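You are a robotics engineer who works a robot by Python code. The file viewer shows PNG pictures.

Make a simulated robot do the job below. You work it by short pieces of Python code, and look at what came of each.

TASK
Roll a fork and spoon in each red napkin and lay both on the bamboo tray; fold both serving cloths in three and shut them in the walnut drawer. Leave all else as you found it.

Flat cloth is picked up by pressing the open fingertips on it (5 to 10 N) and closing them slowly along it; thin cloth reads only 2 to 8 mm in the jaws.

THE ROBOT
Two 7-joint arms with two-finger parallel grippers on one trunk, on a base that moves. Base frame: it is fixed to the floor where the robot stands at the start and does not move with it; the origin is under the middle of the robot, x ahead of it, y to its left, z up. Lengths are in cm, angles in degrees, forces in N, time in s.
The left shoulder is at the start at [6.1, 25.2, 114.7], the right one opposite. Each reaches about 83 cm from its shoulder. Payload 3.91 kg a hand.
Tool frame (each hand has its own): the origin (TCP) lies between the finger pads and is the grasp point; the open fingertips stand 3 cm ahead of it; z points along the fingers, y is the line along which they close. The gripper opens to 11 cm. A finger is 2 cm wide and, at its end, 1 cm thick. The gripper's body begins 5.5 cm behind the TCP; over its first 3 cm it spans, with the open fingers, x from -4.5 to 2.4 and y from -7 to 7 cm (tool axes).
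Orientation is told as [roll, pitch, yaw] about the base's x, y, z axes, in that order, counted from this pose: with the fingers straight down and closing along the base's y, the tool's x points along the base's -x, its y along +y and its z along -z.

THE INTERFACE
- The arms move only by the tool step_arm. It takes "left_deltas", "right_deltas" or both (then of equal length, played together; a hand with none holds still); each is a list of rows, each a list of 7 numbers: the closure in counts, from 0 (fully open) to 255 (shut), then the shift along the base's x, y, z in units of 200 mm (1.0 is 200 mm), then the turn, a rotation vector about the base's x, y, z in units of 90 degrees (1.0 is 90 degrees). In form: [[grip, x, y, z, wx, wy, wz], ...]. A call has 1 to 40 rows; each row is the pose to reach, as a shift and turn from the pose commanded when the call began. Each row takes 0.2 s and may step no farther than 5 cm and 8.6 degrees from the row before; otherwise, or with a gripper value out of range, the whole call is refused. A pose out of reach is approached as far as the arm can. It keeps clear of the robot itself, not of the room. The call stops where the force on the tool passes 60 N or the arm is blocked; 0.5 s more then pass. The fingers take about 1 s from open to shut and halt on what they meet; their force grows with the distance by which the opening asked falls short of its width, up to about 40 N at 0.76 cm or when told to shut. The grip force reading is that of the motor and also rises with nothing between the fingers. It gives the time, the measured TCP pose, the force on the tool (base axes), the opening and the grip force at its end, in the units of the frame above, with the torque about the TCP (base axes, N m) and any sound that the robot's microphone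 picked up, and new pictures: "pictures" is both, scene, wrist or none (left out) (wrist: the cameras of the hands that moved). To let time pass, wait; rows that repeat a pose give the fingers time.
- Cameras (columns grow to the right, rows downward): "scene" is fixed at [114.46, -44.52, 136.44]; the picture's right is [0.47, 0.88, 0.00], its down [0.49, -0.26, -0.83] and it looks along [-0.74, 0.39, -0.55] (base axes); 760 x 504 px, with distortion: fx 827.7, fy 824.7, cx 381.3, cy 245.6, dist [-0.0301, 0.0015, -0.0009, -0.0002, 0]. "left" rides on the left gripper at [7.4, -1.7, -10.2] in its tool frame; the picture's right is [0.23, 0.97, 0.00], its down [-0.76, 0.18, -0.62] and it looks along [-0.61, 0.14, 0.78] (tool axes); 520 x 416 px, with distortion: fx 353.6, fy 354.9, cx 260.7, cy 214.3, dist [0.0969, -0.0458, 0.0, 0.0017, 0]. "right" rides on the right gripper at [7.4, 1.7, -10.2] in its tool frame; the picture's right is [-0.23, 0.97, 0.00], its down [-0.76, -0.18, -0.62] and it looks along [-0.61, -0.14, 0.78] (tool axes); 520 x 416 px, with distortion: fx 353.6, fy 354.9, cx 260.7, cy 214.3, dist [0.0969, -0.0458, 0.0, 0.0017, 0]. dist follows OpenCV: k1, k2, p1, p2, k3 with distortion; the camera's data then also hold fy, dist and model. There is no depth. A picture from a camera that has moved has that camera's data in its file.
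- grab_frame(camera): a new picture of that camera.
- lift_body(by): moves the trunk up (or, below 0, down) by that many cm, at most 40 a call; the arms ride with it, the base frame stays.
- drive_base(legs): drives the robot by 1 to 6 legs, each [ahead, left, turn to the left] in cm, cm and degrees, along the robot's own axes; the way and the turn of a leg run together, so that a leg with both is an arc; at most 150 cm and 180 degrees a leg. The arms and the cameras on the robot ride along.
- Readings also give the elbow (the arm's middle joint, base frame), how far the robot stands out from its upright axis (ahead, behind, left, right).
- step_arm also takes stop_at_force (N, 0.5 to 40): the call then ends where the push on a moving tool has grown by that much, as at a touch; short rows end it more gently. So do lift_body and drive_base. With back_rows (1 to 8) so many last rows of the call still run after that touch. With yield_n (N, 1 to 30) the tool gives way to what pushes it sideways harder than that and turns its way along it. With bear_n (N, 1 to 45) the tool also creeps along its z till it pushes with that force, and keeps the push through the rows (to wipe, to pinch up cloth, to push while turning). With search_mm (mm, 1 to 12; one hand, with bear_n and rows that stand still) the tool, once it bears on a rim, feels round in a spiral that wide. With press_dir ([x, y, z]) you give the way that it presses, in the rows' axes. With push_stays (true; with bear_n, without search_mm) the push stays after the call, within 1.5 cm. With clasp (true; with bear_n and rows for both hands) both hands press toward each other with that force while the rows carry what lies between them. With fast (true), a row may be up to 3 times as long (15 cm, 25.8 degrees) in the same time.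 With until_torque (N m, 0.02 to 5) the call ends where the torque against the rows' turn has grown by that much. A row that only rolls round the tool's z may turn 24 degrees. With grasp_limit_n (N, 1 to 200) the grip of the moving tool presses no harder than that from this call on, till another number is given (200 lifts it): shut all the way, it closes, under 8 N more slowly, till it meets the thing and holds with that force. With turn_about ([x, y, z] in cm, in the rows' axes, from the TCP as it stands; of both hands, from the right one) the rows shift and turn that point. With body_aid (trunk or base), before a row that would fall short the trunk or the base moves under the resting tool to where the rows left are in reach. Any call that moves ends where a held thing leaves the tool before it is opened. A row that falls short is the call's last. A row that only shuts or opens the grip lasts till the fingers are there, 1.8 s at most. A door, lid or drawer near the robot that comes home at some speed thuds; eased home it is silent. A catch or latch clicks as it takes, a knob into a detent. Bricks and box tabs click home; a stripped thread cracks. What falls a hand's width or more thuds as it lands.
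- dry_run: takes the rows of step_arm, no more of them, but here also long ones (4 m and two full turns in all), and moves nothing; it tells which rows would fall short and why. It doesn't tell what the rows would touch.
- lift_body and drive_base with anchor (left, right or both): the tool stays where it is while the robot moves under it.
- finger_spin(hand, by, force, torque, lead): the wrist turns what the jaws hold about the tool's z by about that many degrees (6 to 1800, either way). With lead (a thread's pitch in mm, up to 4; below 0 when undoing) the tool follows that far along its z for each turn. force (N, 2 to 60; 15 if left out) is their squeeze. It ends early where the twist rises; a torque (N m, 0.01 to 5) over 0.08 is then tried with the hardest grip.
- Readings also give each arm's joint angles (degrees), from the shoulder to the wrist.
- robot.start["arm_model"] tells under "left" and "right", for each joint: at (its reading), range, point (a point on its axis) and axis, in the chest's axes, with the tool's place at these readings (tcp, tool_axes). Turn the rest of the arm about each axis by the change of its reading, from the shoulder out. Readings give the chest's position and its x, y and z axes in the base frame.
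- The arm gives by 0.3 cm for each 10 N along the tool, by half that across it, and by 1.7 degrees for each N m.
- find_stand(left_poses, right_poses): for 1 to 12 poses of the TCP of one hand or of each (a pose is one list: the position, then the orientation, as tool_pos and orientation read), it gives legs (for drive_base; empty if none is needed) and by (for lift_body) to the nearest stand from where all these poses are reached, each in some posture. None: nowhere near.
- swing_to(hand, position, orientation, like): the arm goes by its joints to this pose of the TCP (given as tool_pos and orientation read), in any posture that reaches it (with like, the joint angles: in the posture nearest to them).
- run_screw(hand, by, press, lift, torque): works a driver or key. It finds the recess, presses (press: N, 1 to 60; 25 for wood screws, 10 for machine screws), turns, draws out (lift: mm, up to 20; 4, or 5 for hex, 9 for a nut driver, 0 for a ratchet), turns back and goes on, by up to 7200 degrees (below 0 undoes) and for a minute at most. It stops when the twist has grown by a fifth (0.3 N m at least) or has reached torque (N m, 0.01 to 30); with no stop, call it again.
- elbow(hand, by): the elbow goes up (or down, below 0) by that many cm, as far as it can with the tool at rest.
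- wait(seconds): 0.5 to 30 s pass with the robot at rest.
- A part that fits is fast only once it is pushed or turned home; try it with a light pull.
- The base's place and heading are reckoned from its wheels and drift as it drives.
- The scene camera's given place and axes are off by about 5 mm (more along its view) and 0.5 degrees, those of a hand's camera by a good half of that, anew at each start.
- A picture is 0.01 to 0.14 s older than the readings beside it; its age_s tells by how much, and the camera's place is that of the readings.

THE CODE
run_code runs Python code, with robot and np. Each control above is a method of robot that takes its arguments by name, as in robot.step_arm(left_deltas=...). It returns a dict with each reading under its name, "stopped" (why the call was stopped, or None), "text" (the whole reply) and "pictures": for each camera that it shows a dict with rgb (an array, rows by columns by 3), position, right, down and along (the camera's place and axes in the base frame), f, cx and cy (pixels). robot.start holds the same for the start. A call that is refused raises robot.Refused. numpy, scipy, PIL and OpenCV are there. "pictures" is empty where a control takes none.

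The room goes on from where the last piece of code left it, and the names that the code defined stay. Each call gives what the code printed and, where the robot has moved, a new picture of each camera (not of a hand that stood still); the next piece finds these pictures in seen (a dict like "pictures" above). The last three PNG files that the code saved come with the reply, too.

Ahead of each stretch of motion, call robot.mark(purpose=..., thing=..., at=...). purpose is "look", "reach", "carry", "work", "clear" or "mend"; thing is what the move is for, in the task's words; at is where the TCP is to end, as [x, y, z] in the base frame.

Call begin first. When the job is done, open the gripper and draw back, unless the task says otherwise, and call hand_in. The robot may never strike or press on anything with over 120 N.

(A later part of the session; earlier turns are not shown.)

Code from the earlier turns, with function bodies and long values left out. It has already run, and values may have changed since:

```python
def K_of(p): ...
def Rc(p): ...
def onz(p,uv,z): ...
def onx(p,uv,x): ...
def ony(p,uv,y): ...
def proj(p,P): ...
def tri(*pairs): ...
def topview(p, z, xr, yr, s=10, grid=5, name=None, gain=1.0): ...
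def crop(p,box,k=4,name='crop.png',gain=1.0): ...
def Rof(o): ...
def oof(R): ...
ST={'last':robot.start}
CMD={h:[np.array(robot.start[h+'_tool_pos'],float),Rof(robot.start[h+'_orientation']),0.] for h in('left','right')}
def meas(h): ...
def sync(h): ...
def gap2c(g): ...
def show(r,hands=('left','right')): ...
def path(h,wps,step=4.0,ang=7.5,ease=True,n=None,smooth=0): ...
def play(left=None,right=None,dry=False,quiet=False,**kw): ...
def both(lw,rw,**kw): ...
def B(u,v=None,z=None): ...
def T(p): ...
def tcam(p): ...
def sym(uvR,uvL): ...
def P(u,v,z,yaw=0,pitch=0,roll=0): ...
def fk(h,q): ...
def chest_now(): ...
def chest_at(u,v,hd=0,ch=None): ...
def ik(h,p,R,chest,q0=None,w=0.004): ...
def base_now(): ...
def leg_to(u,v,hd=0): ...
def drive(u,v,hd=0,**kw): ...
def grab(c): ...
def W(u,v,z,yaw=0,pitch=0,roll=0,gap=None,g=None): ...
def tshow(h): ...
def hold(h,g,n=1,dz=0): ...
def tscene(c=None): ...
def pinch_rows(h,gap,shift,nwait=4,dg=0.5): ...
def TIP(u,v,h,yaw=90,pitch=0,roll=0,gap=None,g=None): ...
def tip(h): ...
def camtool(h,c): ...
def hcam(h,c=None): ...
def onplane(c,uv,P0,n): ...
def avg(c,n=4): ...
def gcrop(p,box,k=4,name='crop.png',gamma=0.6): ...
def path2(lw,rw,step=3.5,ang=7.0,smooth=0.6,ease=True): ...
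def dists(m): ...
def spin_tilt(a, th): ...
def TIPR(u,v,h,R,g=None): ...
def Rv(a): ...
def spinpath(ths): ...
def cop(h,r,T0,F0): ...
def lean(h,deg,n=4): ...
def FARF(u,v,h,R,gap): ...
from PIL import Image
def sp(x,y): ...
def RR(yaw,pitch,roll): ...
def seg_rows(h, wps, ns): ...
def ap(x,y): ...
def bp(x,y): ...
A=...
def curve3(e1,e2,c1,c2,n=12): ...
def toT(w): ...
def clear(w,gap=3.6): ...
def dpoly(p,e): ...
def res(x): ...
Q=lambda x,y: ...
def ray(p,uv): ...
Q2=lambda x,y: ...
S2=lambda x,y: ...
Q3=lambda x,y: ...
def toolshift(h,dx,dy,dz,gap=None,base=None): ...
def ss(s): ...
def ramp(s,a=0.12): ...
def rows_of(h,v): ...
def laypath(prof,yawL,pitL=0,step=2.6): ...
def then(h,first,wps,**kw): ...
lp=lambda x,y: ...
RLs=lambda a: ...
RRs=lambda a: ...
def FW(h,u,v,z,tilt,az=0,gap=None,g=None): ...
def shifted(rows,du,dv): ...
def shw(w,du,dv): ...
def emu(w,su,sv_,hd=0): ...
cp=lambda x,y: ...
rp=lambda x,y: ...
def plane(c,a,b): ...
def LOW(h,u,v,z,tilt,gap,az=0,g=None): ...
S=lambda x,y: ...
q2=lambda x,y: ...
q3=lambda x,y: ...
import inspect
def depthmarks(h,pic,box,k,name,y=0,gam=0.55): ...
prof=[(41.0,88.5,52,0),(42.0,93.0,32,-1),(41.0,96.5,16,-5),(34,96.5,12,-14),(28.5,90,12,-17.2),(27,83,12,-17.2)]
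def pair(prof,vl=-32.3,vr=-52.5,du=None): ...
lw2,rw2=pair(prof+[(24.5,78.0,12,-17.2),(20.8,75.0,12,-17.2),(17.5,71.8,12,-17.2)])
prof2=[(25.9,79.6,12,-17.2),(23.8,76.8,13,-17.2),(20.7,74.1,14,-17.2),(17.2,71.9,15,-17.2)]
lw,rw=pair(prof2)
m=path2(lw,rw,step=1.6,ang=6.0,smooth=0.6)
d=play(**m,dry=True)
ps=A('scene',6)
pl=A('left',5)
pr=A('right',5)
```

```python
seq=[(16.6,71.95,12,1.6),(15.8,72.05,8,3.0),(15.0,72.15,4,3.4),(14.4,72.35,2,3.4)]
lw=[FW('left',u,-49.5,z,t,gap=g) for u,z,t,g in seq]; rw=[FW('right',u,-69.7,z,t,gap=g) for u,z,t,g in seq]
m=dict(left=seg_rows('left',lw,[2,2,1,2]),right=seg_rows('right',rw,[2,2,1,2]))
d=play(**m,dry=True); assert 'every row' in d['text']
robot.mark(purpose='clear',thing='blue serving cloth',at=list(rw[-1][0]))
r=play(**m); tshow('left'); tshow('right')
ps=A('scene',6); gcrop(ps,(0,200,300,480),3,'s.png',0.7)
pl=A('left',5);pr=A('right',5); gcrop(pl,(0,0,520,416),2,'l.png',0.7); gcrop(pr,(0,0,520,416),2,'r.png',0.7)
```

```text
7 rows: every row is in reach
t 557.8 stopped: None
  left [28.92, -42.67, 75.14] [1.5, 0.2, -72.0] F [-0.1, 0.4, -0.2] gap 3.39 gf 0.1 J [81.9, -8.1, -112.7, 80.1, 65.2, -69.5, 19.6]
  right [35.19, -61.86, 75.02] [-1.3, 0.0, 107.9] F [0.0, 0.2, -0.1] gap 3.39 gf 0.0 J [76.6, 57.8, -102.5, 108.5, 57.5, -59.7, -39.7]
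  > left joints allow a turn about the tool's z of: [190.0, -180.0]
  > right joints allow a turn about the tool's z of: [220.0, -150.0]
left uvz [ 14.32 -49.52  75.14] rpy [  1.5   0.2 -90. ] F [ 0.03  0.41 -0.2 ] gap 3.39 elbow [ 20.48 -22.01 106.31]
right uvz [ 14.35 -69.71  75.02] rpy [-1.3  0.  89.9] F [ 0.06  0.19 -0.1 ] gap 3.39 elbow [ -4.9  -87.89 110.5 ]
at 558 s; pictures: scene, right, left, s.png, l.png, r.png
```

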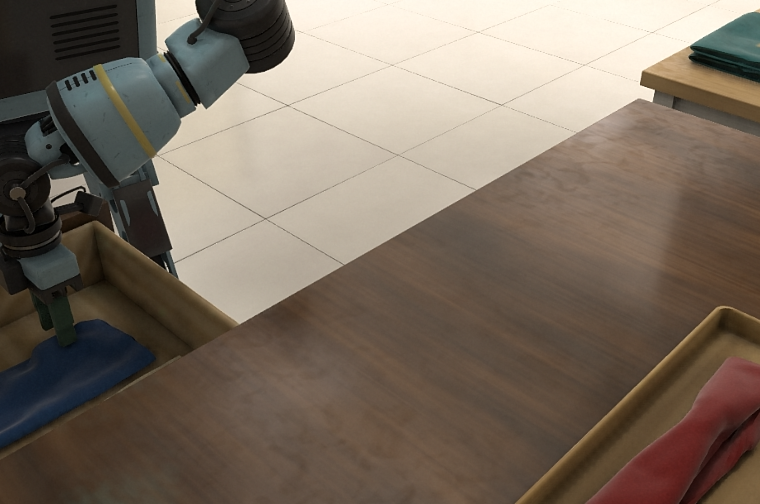

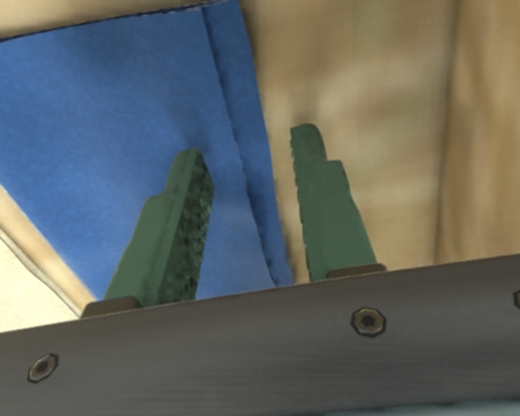

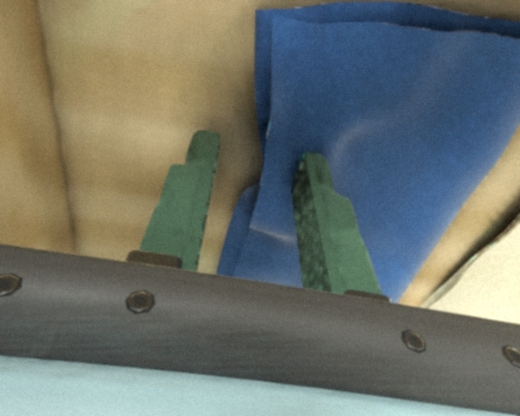

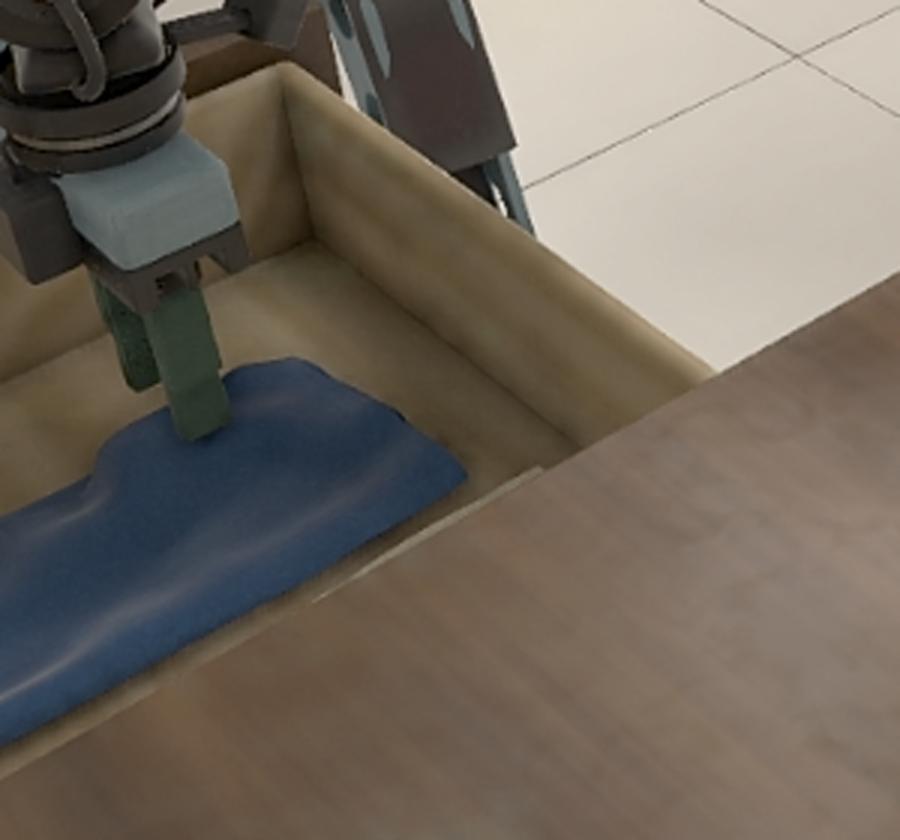

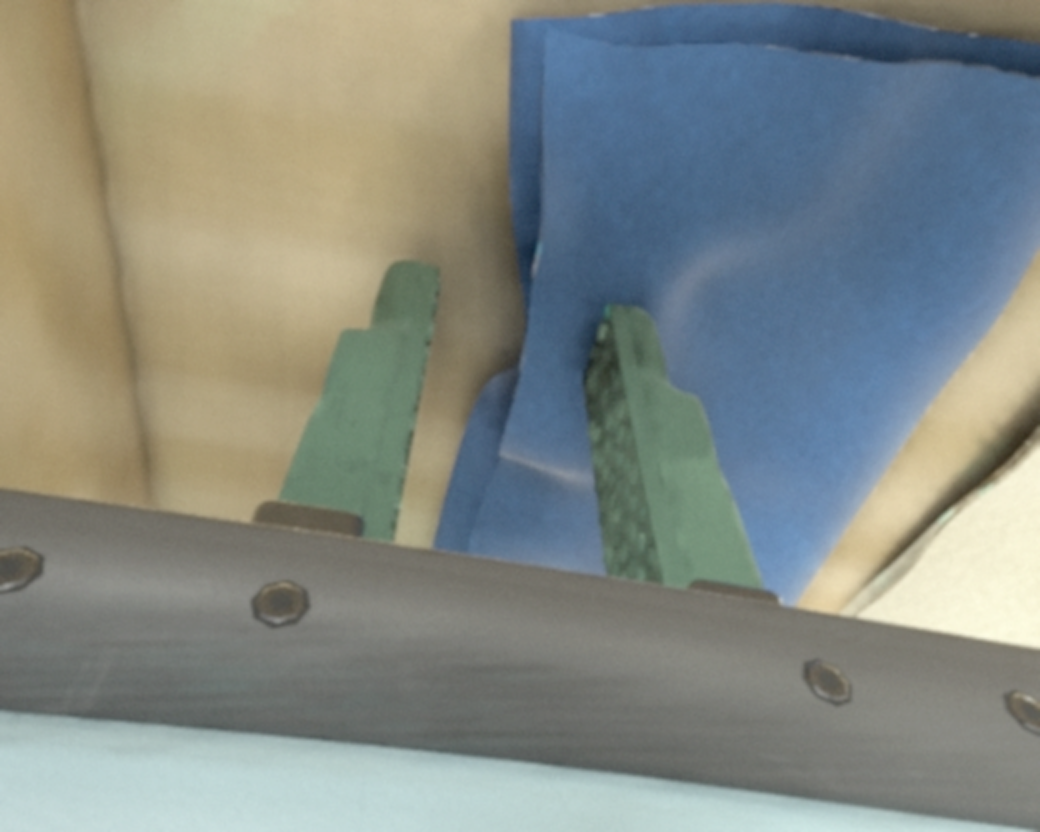

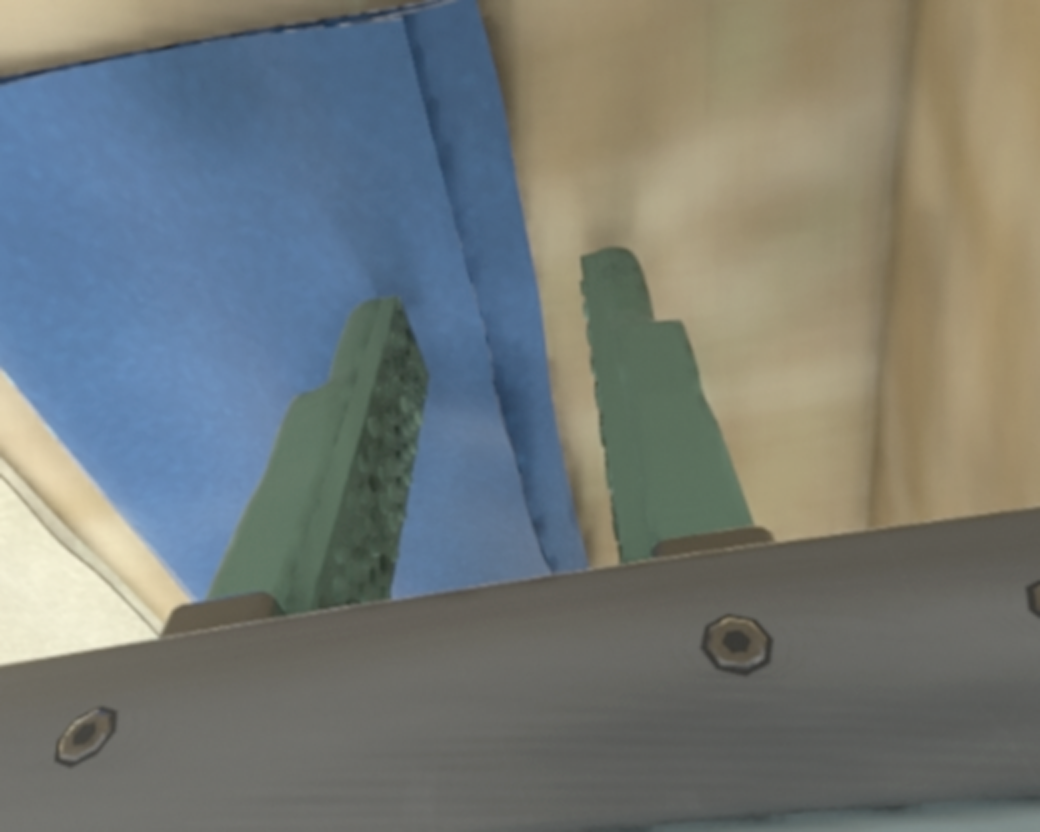

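```python
r=ST['last']; print(r['text'])
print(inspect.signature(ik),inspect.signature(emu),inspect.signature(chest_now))
def HB(u,v,tilt,gap=None,g=None,z=74.7,az=0,depth=1.6):
    """right hand with the bar (at u,z) lying depth cm behind the tips"""
    t=np.radians(tilt); return FW('right',u+depth*np.sin(t),v,z-depth*np.cos(t),tilt,az=az,gap=gap,g=g)
def dry_long(h,wps):
    a={h+'_deltas':rows_of(h,wps)}; return robot.dry_run(**a)['text']
for v in(-60.5,-64):
  for t in(0,20,35,45,55):
    wp=[FW('right',12,-69,84,5,gap=4),HB(-2,v,t,gap=4,z=86),HB(-2,v,t,gap=4),HB(18,v,t,gap=4),HB(37.2,v,t,gap=4)]
    print(v,t,dry_long('right',wp)[:420].replace('\n',' '))
```

```text
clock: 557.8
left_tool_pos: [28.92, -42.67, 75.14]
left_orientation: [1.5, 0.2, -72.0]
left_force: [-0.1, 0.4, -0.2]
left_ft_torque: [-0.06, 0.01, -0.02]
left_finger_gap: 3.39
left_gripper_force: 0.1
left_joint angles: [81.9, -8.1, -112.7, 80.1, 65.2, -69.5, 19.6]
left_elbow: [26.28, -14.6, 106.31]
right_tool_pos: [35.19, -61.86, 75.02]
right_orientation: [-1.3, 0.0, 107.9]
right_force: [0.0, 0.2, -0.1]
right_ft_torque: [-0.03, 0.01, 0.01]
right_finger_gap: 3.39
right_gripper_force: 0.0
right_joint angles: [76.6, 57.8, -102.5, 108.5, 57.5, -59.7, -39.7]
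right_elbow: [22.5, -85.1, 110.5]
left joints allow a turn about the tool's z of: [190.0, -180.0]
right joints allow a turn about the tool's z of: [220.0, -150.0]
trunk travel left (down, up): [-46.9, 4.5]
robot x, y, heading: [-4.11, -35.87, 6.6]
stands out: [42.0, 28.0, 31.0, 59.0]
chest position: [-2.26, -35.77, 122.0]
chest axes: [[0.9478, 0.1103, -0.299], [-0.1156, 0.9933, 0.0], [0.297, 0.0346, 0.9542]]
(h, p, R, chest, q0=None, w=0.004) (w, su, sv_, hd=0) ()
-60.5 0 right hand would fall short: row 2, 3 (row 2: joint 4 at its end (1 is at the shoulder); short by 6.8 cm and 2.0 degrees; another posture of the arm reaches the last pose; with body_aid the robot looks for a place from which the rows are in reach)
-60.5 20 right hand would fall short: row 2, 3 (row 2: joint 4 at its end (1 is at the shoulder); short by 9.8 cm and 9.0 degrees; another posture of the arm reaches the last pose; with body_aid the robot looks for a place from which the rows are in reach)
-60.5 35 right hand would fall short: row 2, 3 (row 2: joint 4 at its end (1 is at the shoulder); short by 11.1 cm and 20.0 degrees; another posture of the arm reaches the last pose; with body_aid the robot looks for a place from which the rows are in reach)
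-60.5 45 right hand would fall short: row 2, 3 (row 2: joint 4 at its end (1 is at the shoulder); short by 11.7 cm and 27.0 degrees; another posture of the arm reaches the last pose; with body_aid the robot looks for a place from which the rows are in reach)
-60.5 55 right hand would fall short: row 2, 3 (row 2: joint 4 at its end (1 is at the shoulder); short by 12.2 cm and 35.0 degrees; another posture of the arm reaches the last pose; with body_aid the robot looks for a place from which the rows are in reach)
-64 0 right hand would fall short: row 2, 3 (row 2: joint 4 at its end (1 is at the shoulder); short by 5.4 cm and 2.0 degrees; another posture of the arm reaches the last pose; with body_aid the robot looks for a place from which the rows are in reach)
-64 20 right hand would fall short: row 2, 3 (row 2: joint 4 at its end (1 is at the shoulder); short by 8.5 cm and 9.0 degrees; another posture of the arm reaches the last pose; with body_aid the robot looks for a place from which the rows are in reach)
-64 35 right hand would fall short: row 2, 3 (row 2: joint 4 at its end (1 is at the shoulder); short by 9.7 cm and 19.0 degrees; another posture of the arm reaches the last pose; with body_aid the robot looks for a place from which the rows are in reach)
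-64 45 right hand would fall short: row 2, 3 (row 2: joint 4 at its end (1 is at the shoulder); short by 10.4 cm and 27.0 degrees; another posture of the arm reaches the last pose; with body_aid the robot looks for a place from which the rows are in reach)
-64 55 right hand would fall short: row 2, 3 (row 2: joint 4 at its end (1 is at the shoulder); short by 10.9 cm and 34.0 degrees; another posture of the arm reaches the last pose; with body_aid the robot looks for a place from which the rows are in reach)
at 558 s; pictures: scene
```

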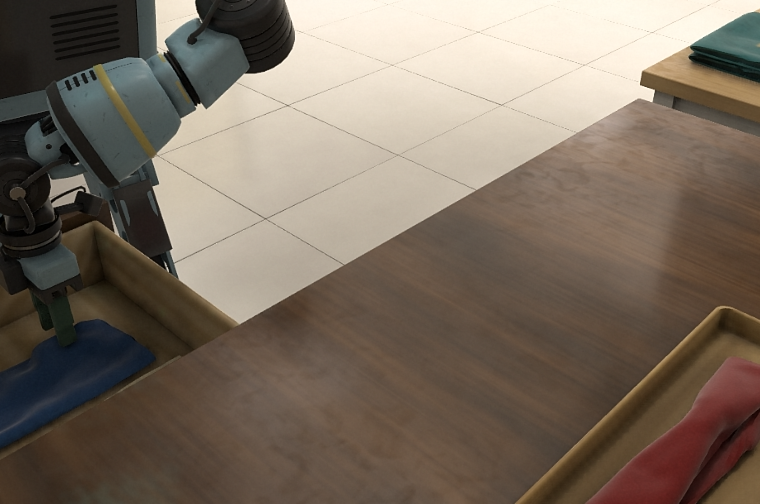

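```python
for su,sv,hd in[(-24,-30,-11.4),(-28,-30,-11.4),(-22,-18,-11.4),(-18,-12,-11.4),(-26,-20,-11.4),(-15,-10,-11.4)]:
  for t in(40,):
    wp=[FW('right',12,-69,90,10,gap=4)]+[emu(w_,su,sv,hd) for w_ in [HB(-7,-60.5,t,gap=4,z=82),HB(-2,-60.5,t,gap=4),HB(8,-60.5,t,gap=4),HB(18,-60.5,t,gap=4),HB(37.5,-60.5,t,gap=4)]]
    print(su,sv,hd,t,dry_long('right',wp)[:200].replace('\n',' '))
```

```text
-24 -30 -11.4 40 right hand would fall short: row 2, 3 (row 2: joint 4 at its end (1 is at the shoulder); short by 11.9 cm and 23.0 degrees; another posture of the arm reaches the last pose; with body_aid the robot lo
-28 -30 -11.4 40 right hand would fall short: row 2 (row 2: joint 4 at its end (1 is at the shoulder); short by 8.7 cm and 20.0 degrees; another posture of the arm reaches the last pose; with body_aid the robot looks 
-22 -18 -11.4 40 every row is in reach
-18 -12 -11.4 40 every row is in reach
-26 -20 -11.4 40 every row is in reach
-15 -10 -11.4 40 every row is in reach
at 558 s; pictures: scene
```

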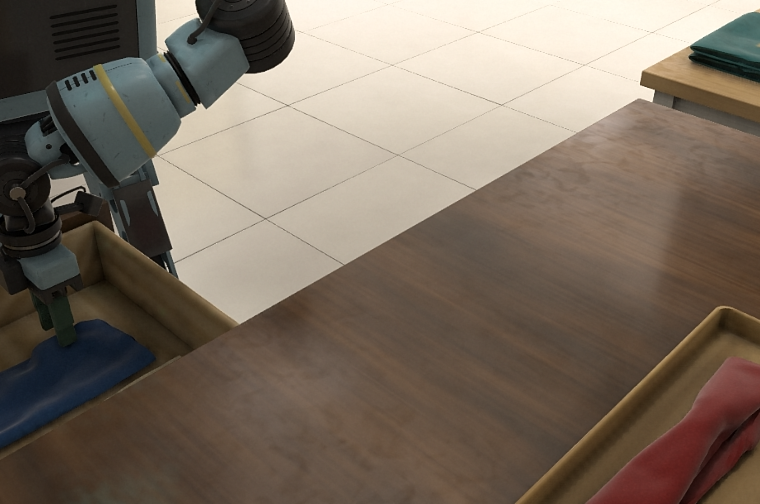

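```python
lw=[FW('left',14.6,-49.5,76,2,gap=3.6),FW('left',17,-47.5,84,4,gap=7),FW('left',21,-44,91,5,gap=11)]
rw=[FW('right',14.6,-69.7,76,2,gap=3.4),FW('right',15.5,-70.5,84,6,gap=4),FW('right',17,-72,90,12,gap=4.5)]
m=path2(lw,rw,step=3.2,ang=6.0,smooth=0.7)
d=play(**m,dry=True); assert 'every row' in d['text']
robot.mark(purpose='clear',thing='blue serving cloth',at=list(rw[-1][0]))
r=play(**m); tshow('left'); tshow('right')
pl=A('left',5);pr=A('right',5); gcrop(pl,(0,0,520,416),2,'l.png',0.8); gcrop(pr,(0,0,520,416),2,'r.png',0.8)
cl=hcam('left',pl); cr=hcam('right',pr); ps=A('scene',6); cs=tscene(ps)
ims=[topview(c,71.0,(4,46),(-86,-34),s=12,gain=g) for c,g in((cl,1.0),(cr,1.0),(cs,1.8))]
Image.fromarray(np.vstack([np.hstack(ims[:2]),np.hstack([ims[2],ims[2]*0])])).save('t.png')
```

```text
9 rows: every row is in reach
t 560.1 stopped: None
  left [33.28, -35.39, 93.76] [4.4, 0.0, -72.0] F [-0.2, 0.4, 0.1] gap 11.01 gf 0.0 J [102.1, 7.2, -99.7, 104.0, 78.1, -82.7, 19.8]
  right [37.8, -63.46, 92.62] [-11.5, 0.0, 108.1] F [0.1, 0.1, -0.1] gap 4.3 gf 0.1 J [91.9, 73.3, -92.9, 128.1, 66.7, -70.9, -42.8]
  > left joints allow a turn about the tool's z of: [190.0, -160.0]
  > right joints allow a turn about the tool's z of: [210.0, -130.0]
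left uvz [ 20.72 -43.94  93.76] rpy [  4.4   0.  -90. ] F [-0.07  0.44  0.1 ] gap 11.01 elbow [ 26.45 -14.37 117.8 ]
right uvz [ 16.34 -72.03  92.62] rpy [-11.5   0.   90.1] F [ 0.13  0.06 -0.1 ] gap 4.3 elbow [-10.71 -91.16 117.91]
at 560 s; pictures: scene, right, left, l.png, r.png, t.png
```

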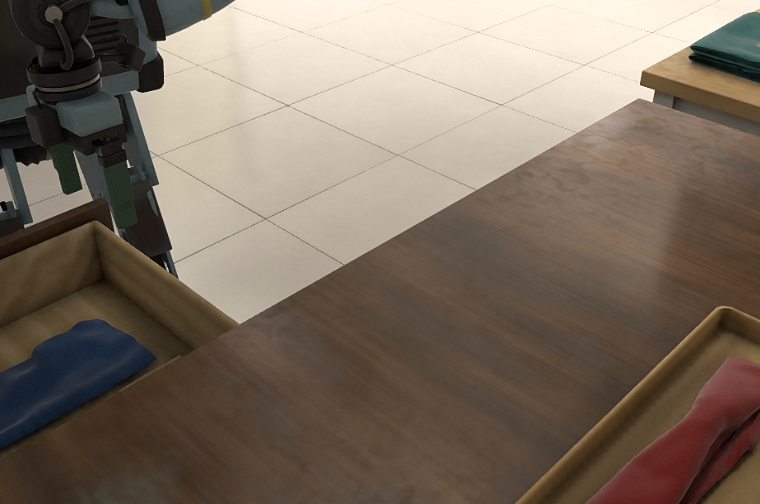

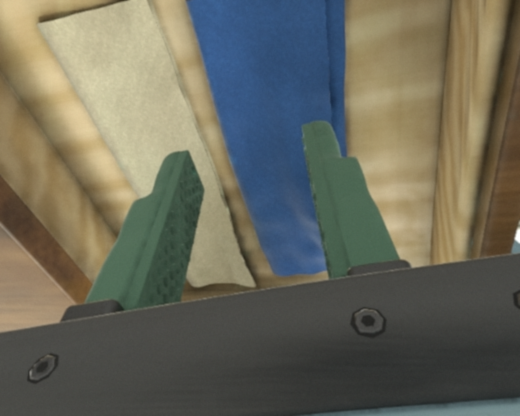

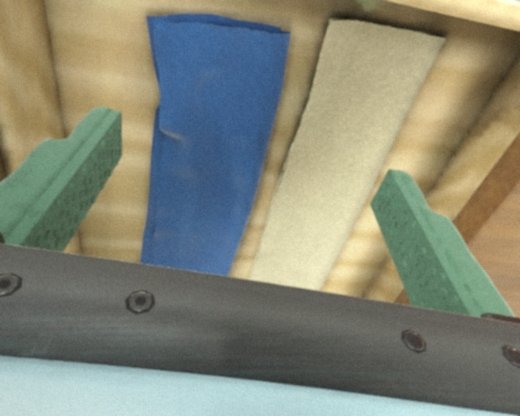

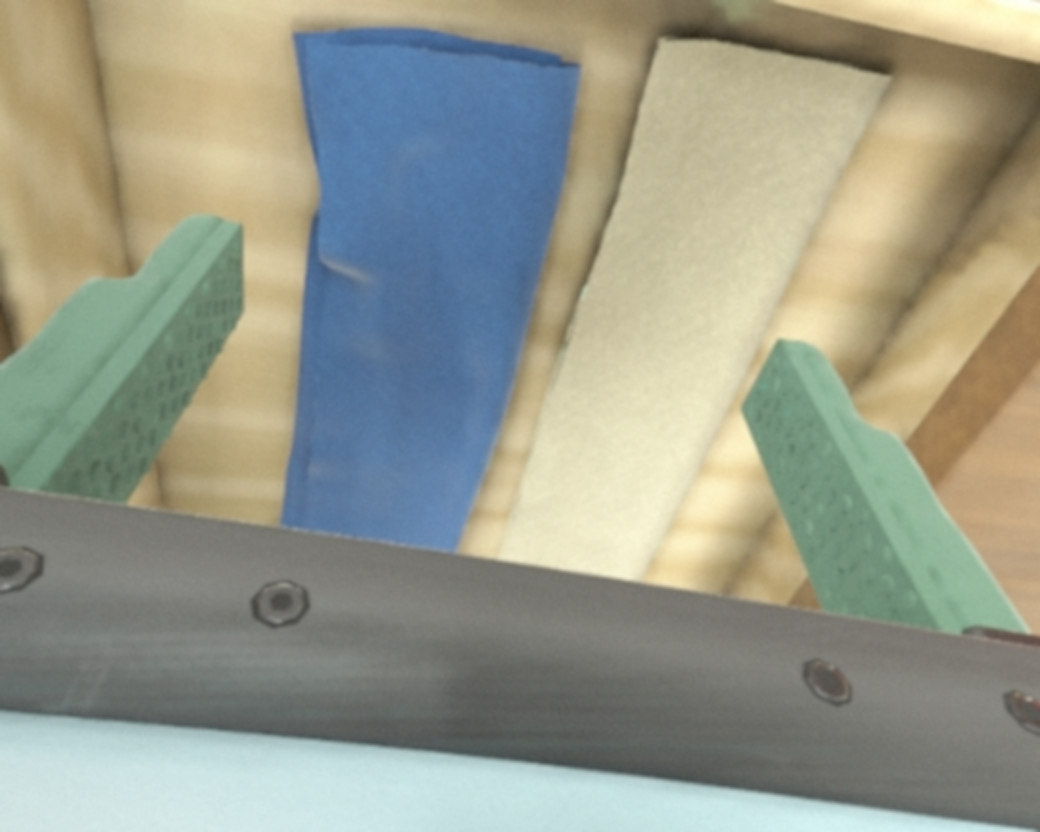

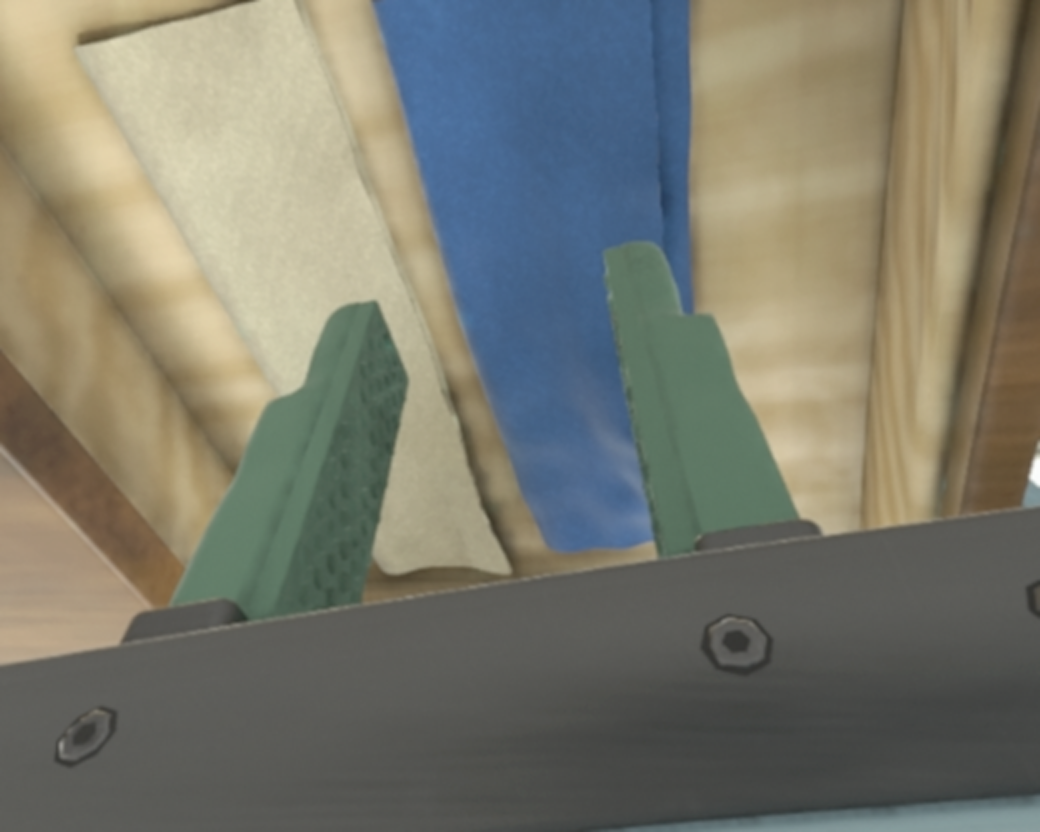

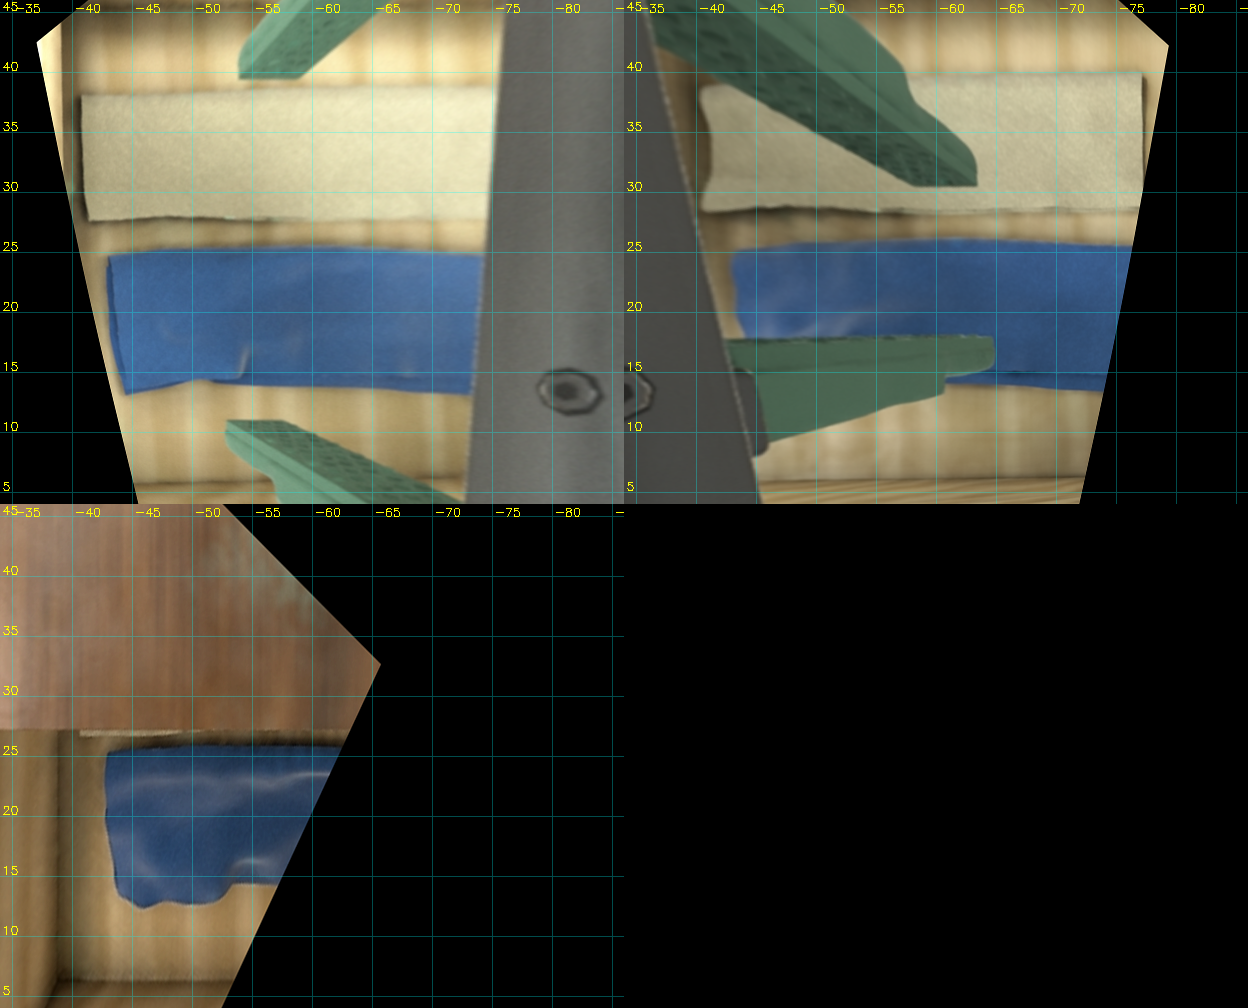

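```python
robot.mark(purpose='reach',thing='walnut drawer',at=list(B(-2,-60.5,74.7)))
r=drive(-22,-16,-11.4); tshow('left'); tshow('right')
pr=A('right',5); cr=hcam('right',pr); gcrop(pr,(0,0,520,416),2,'r.png',0.8)
topview(cr,74.7,(-12,24),(-80,-34),s=16,name='t.png',grid=2);
```

```text
t 562.1 stopped: None
  left [21.55, -21.53, 93.75] [4.4, 0.1, -71.9] F [-0.2, 0.3, -0.1] gap 11.01 gf 0.1 J [102.1, 7.1, -99.8, 103.8, 78.1, -82.7, 19.8]
  right [26.05, -49.53, 92.55] [-11.5, -0.1, 108.1] F [0.1, 0.1, -0.2] gap 4.3 gf 0.0 J [91.8, 73.3, -92.9, 128.1, 66.7, -70.9, -42.8]
base (table axes) [-21.61 -16.07   0.  ] -11.2 stands out [44.0, 28.0, 32.0, 63.0]
left uvz [ 13.84 -27.14  93.75] rpy [  4.4   0.1 -89.9] F [-0.1   0.35 -0.1 ] gap 11.01 elbow [ 19.43   2.54 117.82]
right uvz [  9.47 -55.16  92.55] rpy [-11.5  -0.1  90.1] F [ 0.13  0.06 -0.2 ] gap 4.3 elbow [-17.62 -74.29 117.9 ]
at 562 s; pictures: scene, right, left, r.png, t.png
```

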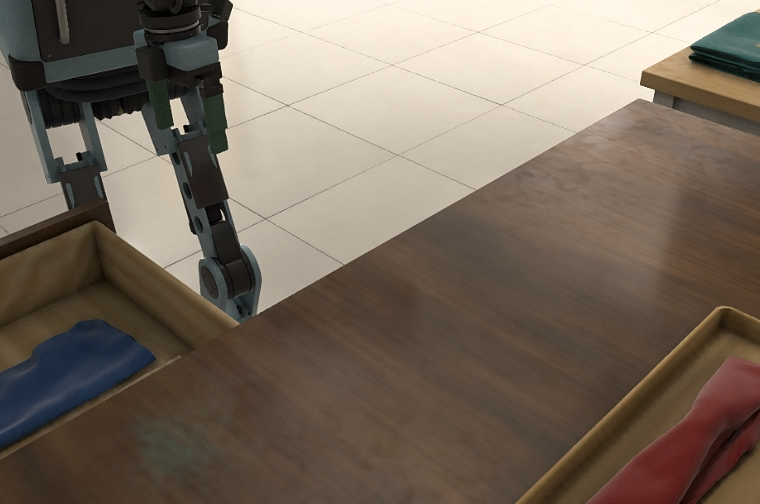

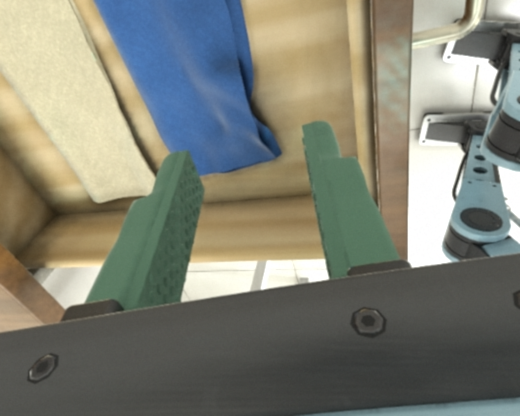

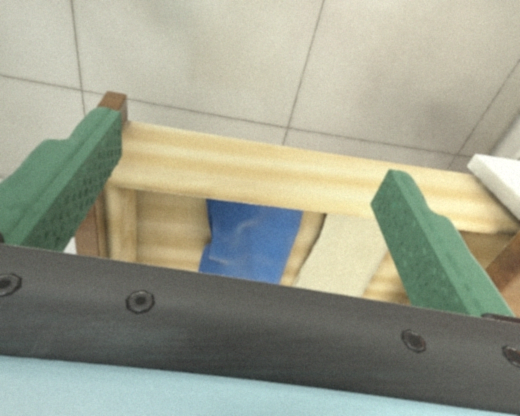

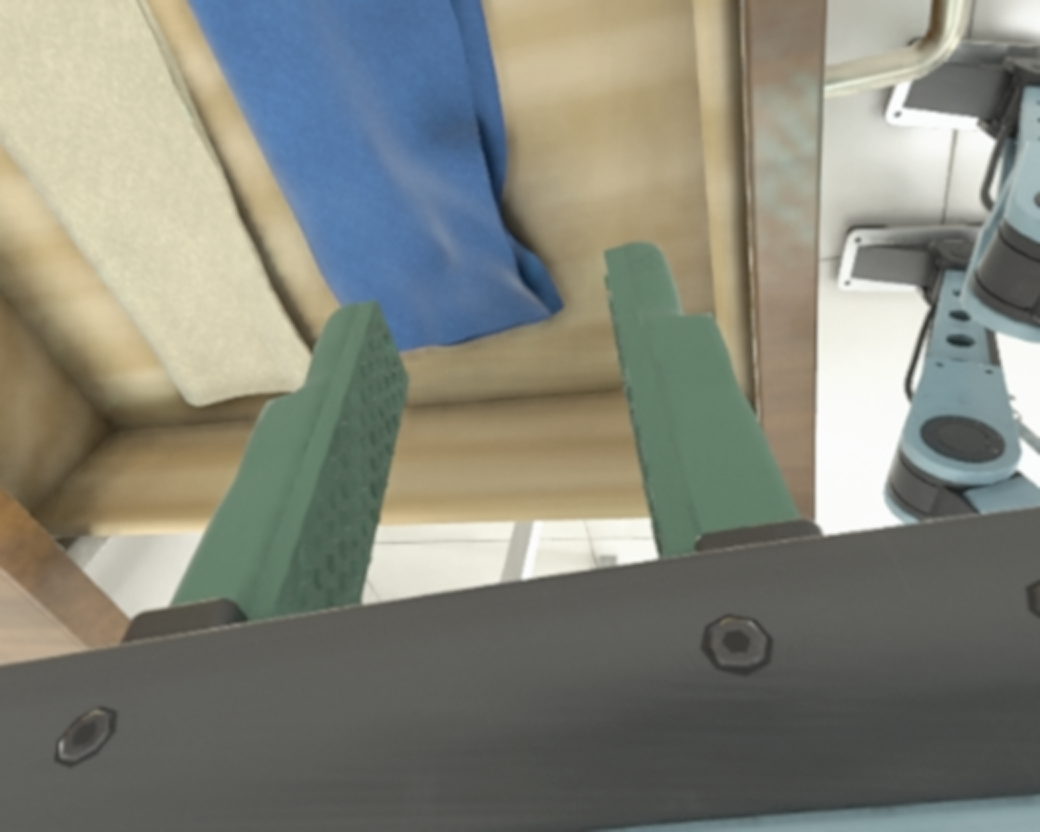

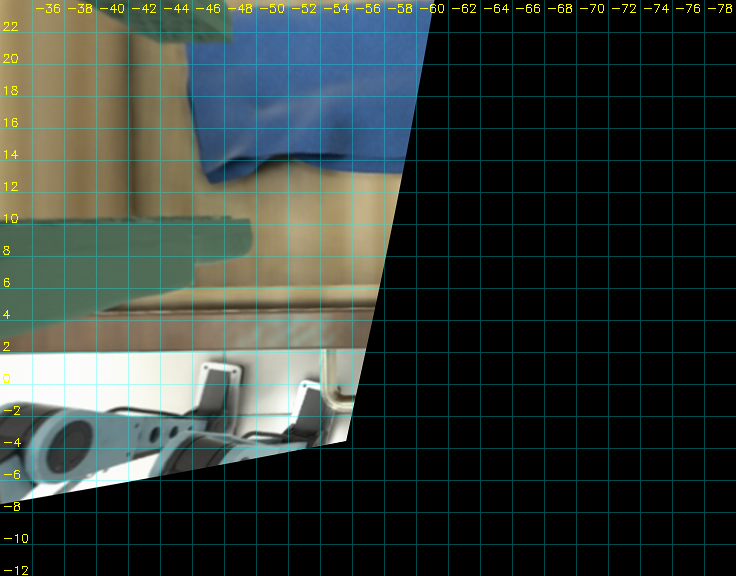

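```python
t=42
w=[FW('right',1.5,-58.5,86.5,26,gap=4),FW('right',-3.2,-60.2,82.5,38,gap=3.6),HB(-1.5,-60.5,t,gap=3.6,depth=-3.5)]
rr=path('right',w,step=3.0,ang=6.5,smooth=0.6)
d=play(right=rr,dry=True); assert 'every row' in d['text']
print(dry_long('right',w+[HB(-1.5,-60.5,t,gap=3.4),HB(18,-60.5,t,gap=3.4),HB(38.5,-60.5,t,gap=3.4)]))
robot.mark(purpose='reach',thing='walnut drawer',at=list(HB(-1.5,-60.5,t)[0]))
pr0,cr0=pr,cr
r=play(right=rr); tshow('right')
pr=A('right',5); cr=hcam('right',pr); gcrop(pr,(0,0,520,416),2,'r.png',0.8)
topview(cr,74.7,(-10,10),(-72,-46),s=30,name='t.png',grid=2);
```

```text
10 rows: every row is in reach
every row is in reach
t 564.5 stopped: None
  right [13.08, -59.25, 79.63] [-42.0, 0.1, 108.3] F [0.9, 0.2, -0.5] gap 3.6 gf 0.0 J [79.3, 91.9, -134.4, 127.3, -43.5, -35.2, 24.3]
  > right joints allow a turn about the tool's z of: [150.0, -190.0]
right uvz [ -5.87 -60.39  79.63] rpy [-42.    0.1  90.3] F [ 0.92 -0.09 -0.5 ] gap 3.6 elbow [-29.84 -74.08 119.  ]
at 564 s; pictures: scene, right, r.png, t.png
```

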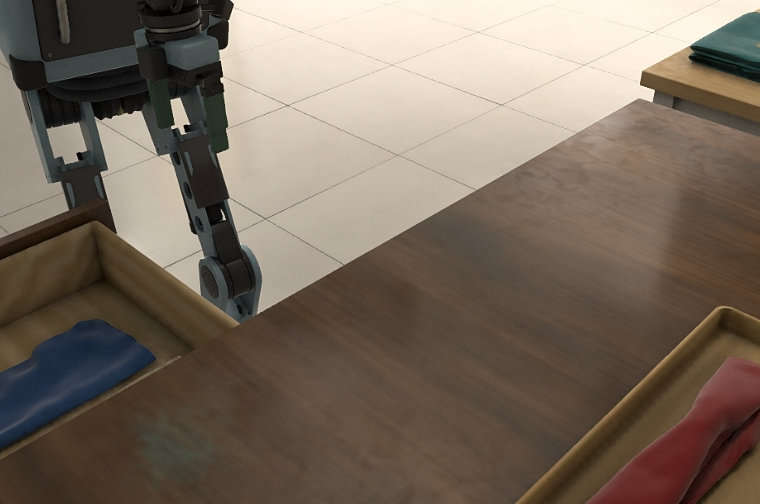

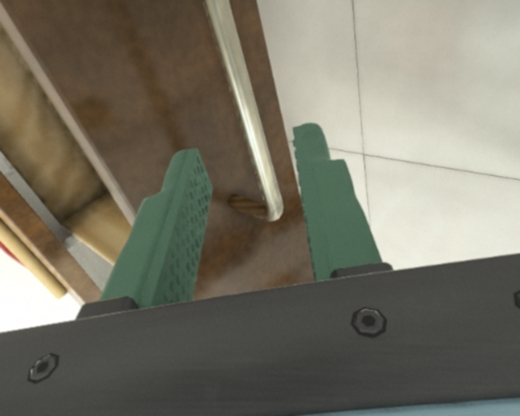

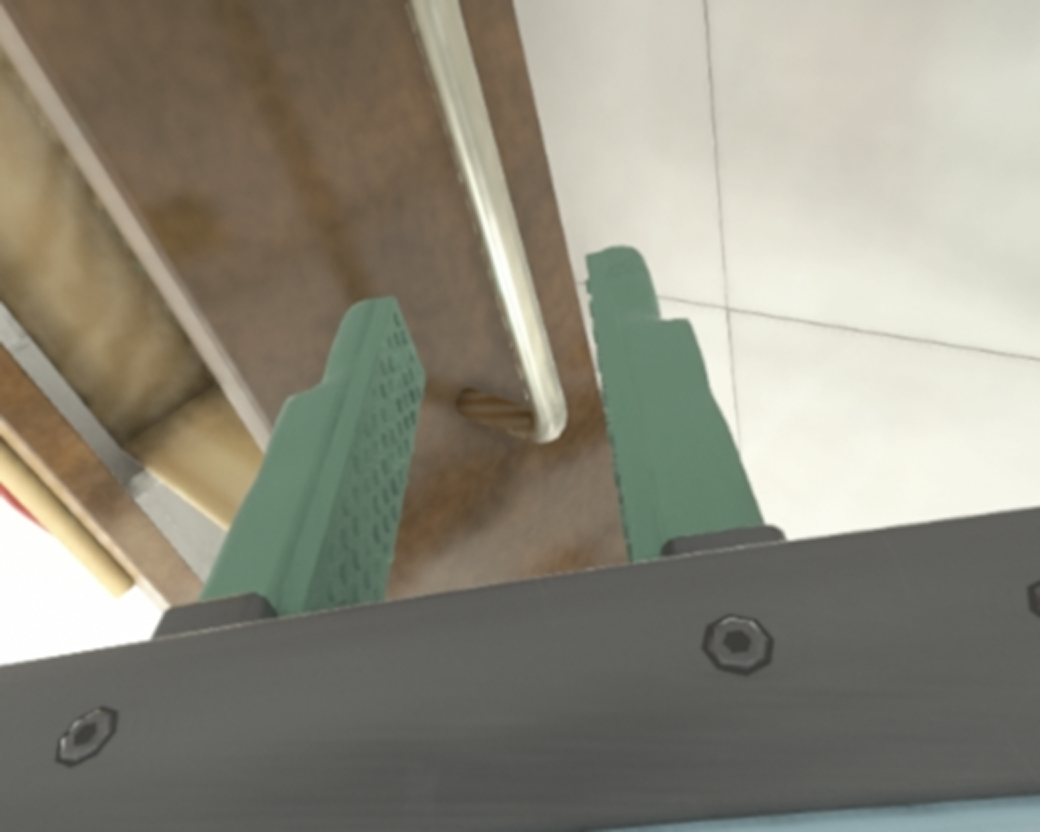

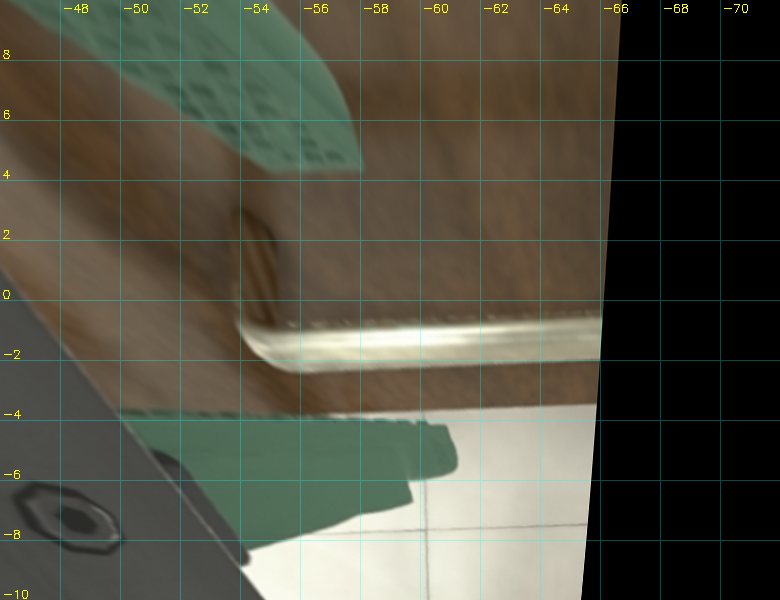

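```python
p,R=meas('right')
for y in(-1.8,1.8): print(proj(cr,T(p+R@np.array([1,y,3])))*2)
w=[HB(-1.45,-60.5,t,gap=3.2,depth=1.6)]
rr=path('right',w,step=1.8)
r=play(right=rr); tshow('right')
pr=A('right',5); cr=hcam('right',pr); depthmarks('right',pr,(120,0,400,300),3,'r.png')
```

```text
[[406.48 307.79]]
[[575.2  271.85]]
t 565.9 stopped: None
  right [16.3, -58.16, 75.78] [-42.0, 0.0, 108.1] F [0.8, 0.0, -0.4] gap 3.3 gf 0.1 J [68.3, 81.7, -123.3, 119.1, -41.7, -37.3, 28.4]
  > right joints allow a turn about the tool's z of: [150.0, -200.0]
right uvz [ -2.47 -60.35  75.78] rpy [-42.    0.   90.1] F [ 0.76 -0.25 -0.4 ] gap 3.3 elbow [-25.19 -74.27 115.59]
at 566 s; pictures: scene, right, r.png
```

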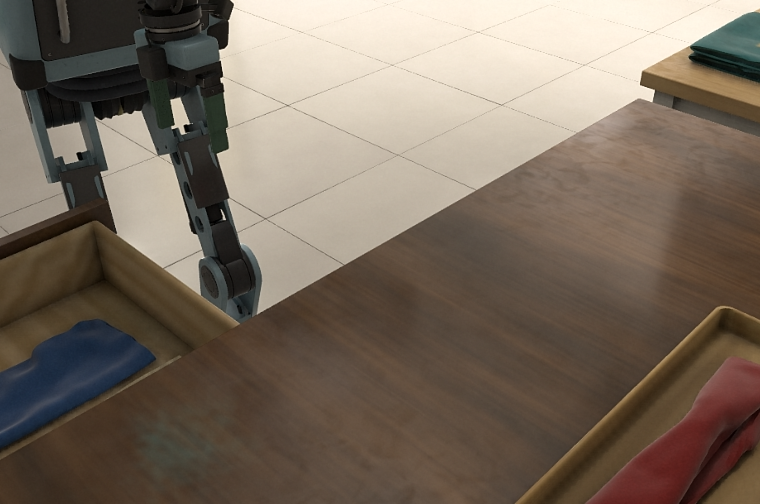

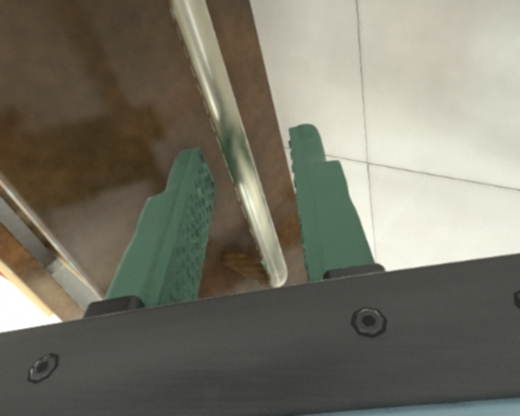

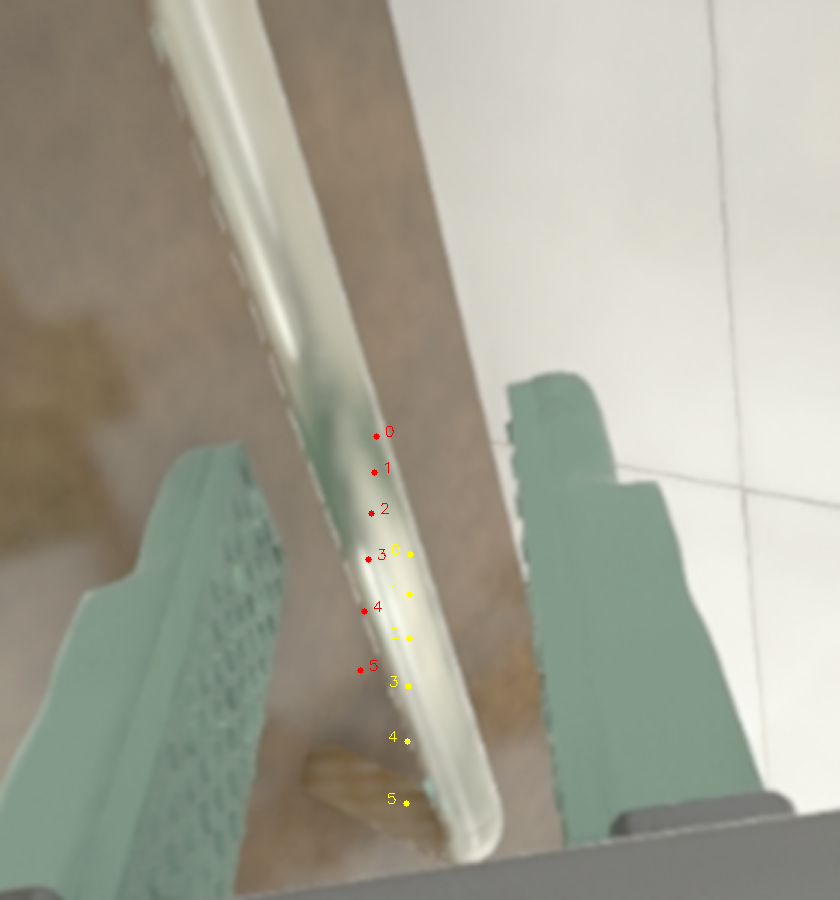

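```python
r=play(right=hold('right',255,1),grasp_limit_n=22); tshow('right')
assert 0.6<r['right_finger_gap']<1.4
p,R,g=CMD['right']
D=35.5; n=17
wv=np.array([0.25,0.55,0.85]+[1]*(n-7)+[0.85,0.65,0.45,0.25]); s=np.cumsum(wv)/wv.sum()*D
rr=[(p+B(x,0,0),R,255) for x in s]
d=play(right=rr,dry=True); assert 'every row' in d['text']
robot.mark(purpose='work',thing='walnut drawer',at=list(p+B(39.2,0,0)))
P_OPEN=T(meas('right')[0])
r=play(right=rr,yield_n=6); tshow('right'); print(T(meas('right')[0])-P_OPEN); print([l for l in r['text'].split('\n') if 'sound' in l or 'heard' in l])
pr=A('right',5); gcrop(pr,(0,0,520,416),2,'r.png',0.8)
```

```text
t 567.2 stopped: None
  right [16.51, -58.1, 75.94] [-42.4, 0.2, 108.3] F [3.6, 1.8, 4.4] gap 1.02 gf 21.9 J [68.4, 81.8, -123.2, 119.2, -42.0, -37.5, 28.3]
  > right joints allow a turn about the tool's z of: [150.0, -200.0]
right uvz [ -2.25 -60.36  75.94] rpy [-42.4   0.2  90.3] F [3.98 0.6  4.4 ] gap 1.02 elbow [-25.19 -74.27 115.59]
17 rows: every row is in reach
t 571.0 stopped: None
  right [49.69, -46.57, 76.23] [-43.0, 0.0, 109.9] F [-3.6, 3.9, 2.6] gap 0.98 gf 20.3 J [91.0, 37.9, -124.7, 67.4, 16.2, -12.5, 2.1]
  > right joints allow a turn about the tool's z of: [330.0, -230.0]
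right uvz [ 32.87 -59.65  76.23] rpy [-43.    0.   91.9] F [-2.22  4.82  2.6 ] gap 0.98 elbow [ -1.29 -64.77 112.  ]
[35.12  0.71  0.29]
[]
at 571 s; pictures: scene, right, r.png
```

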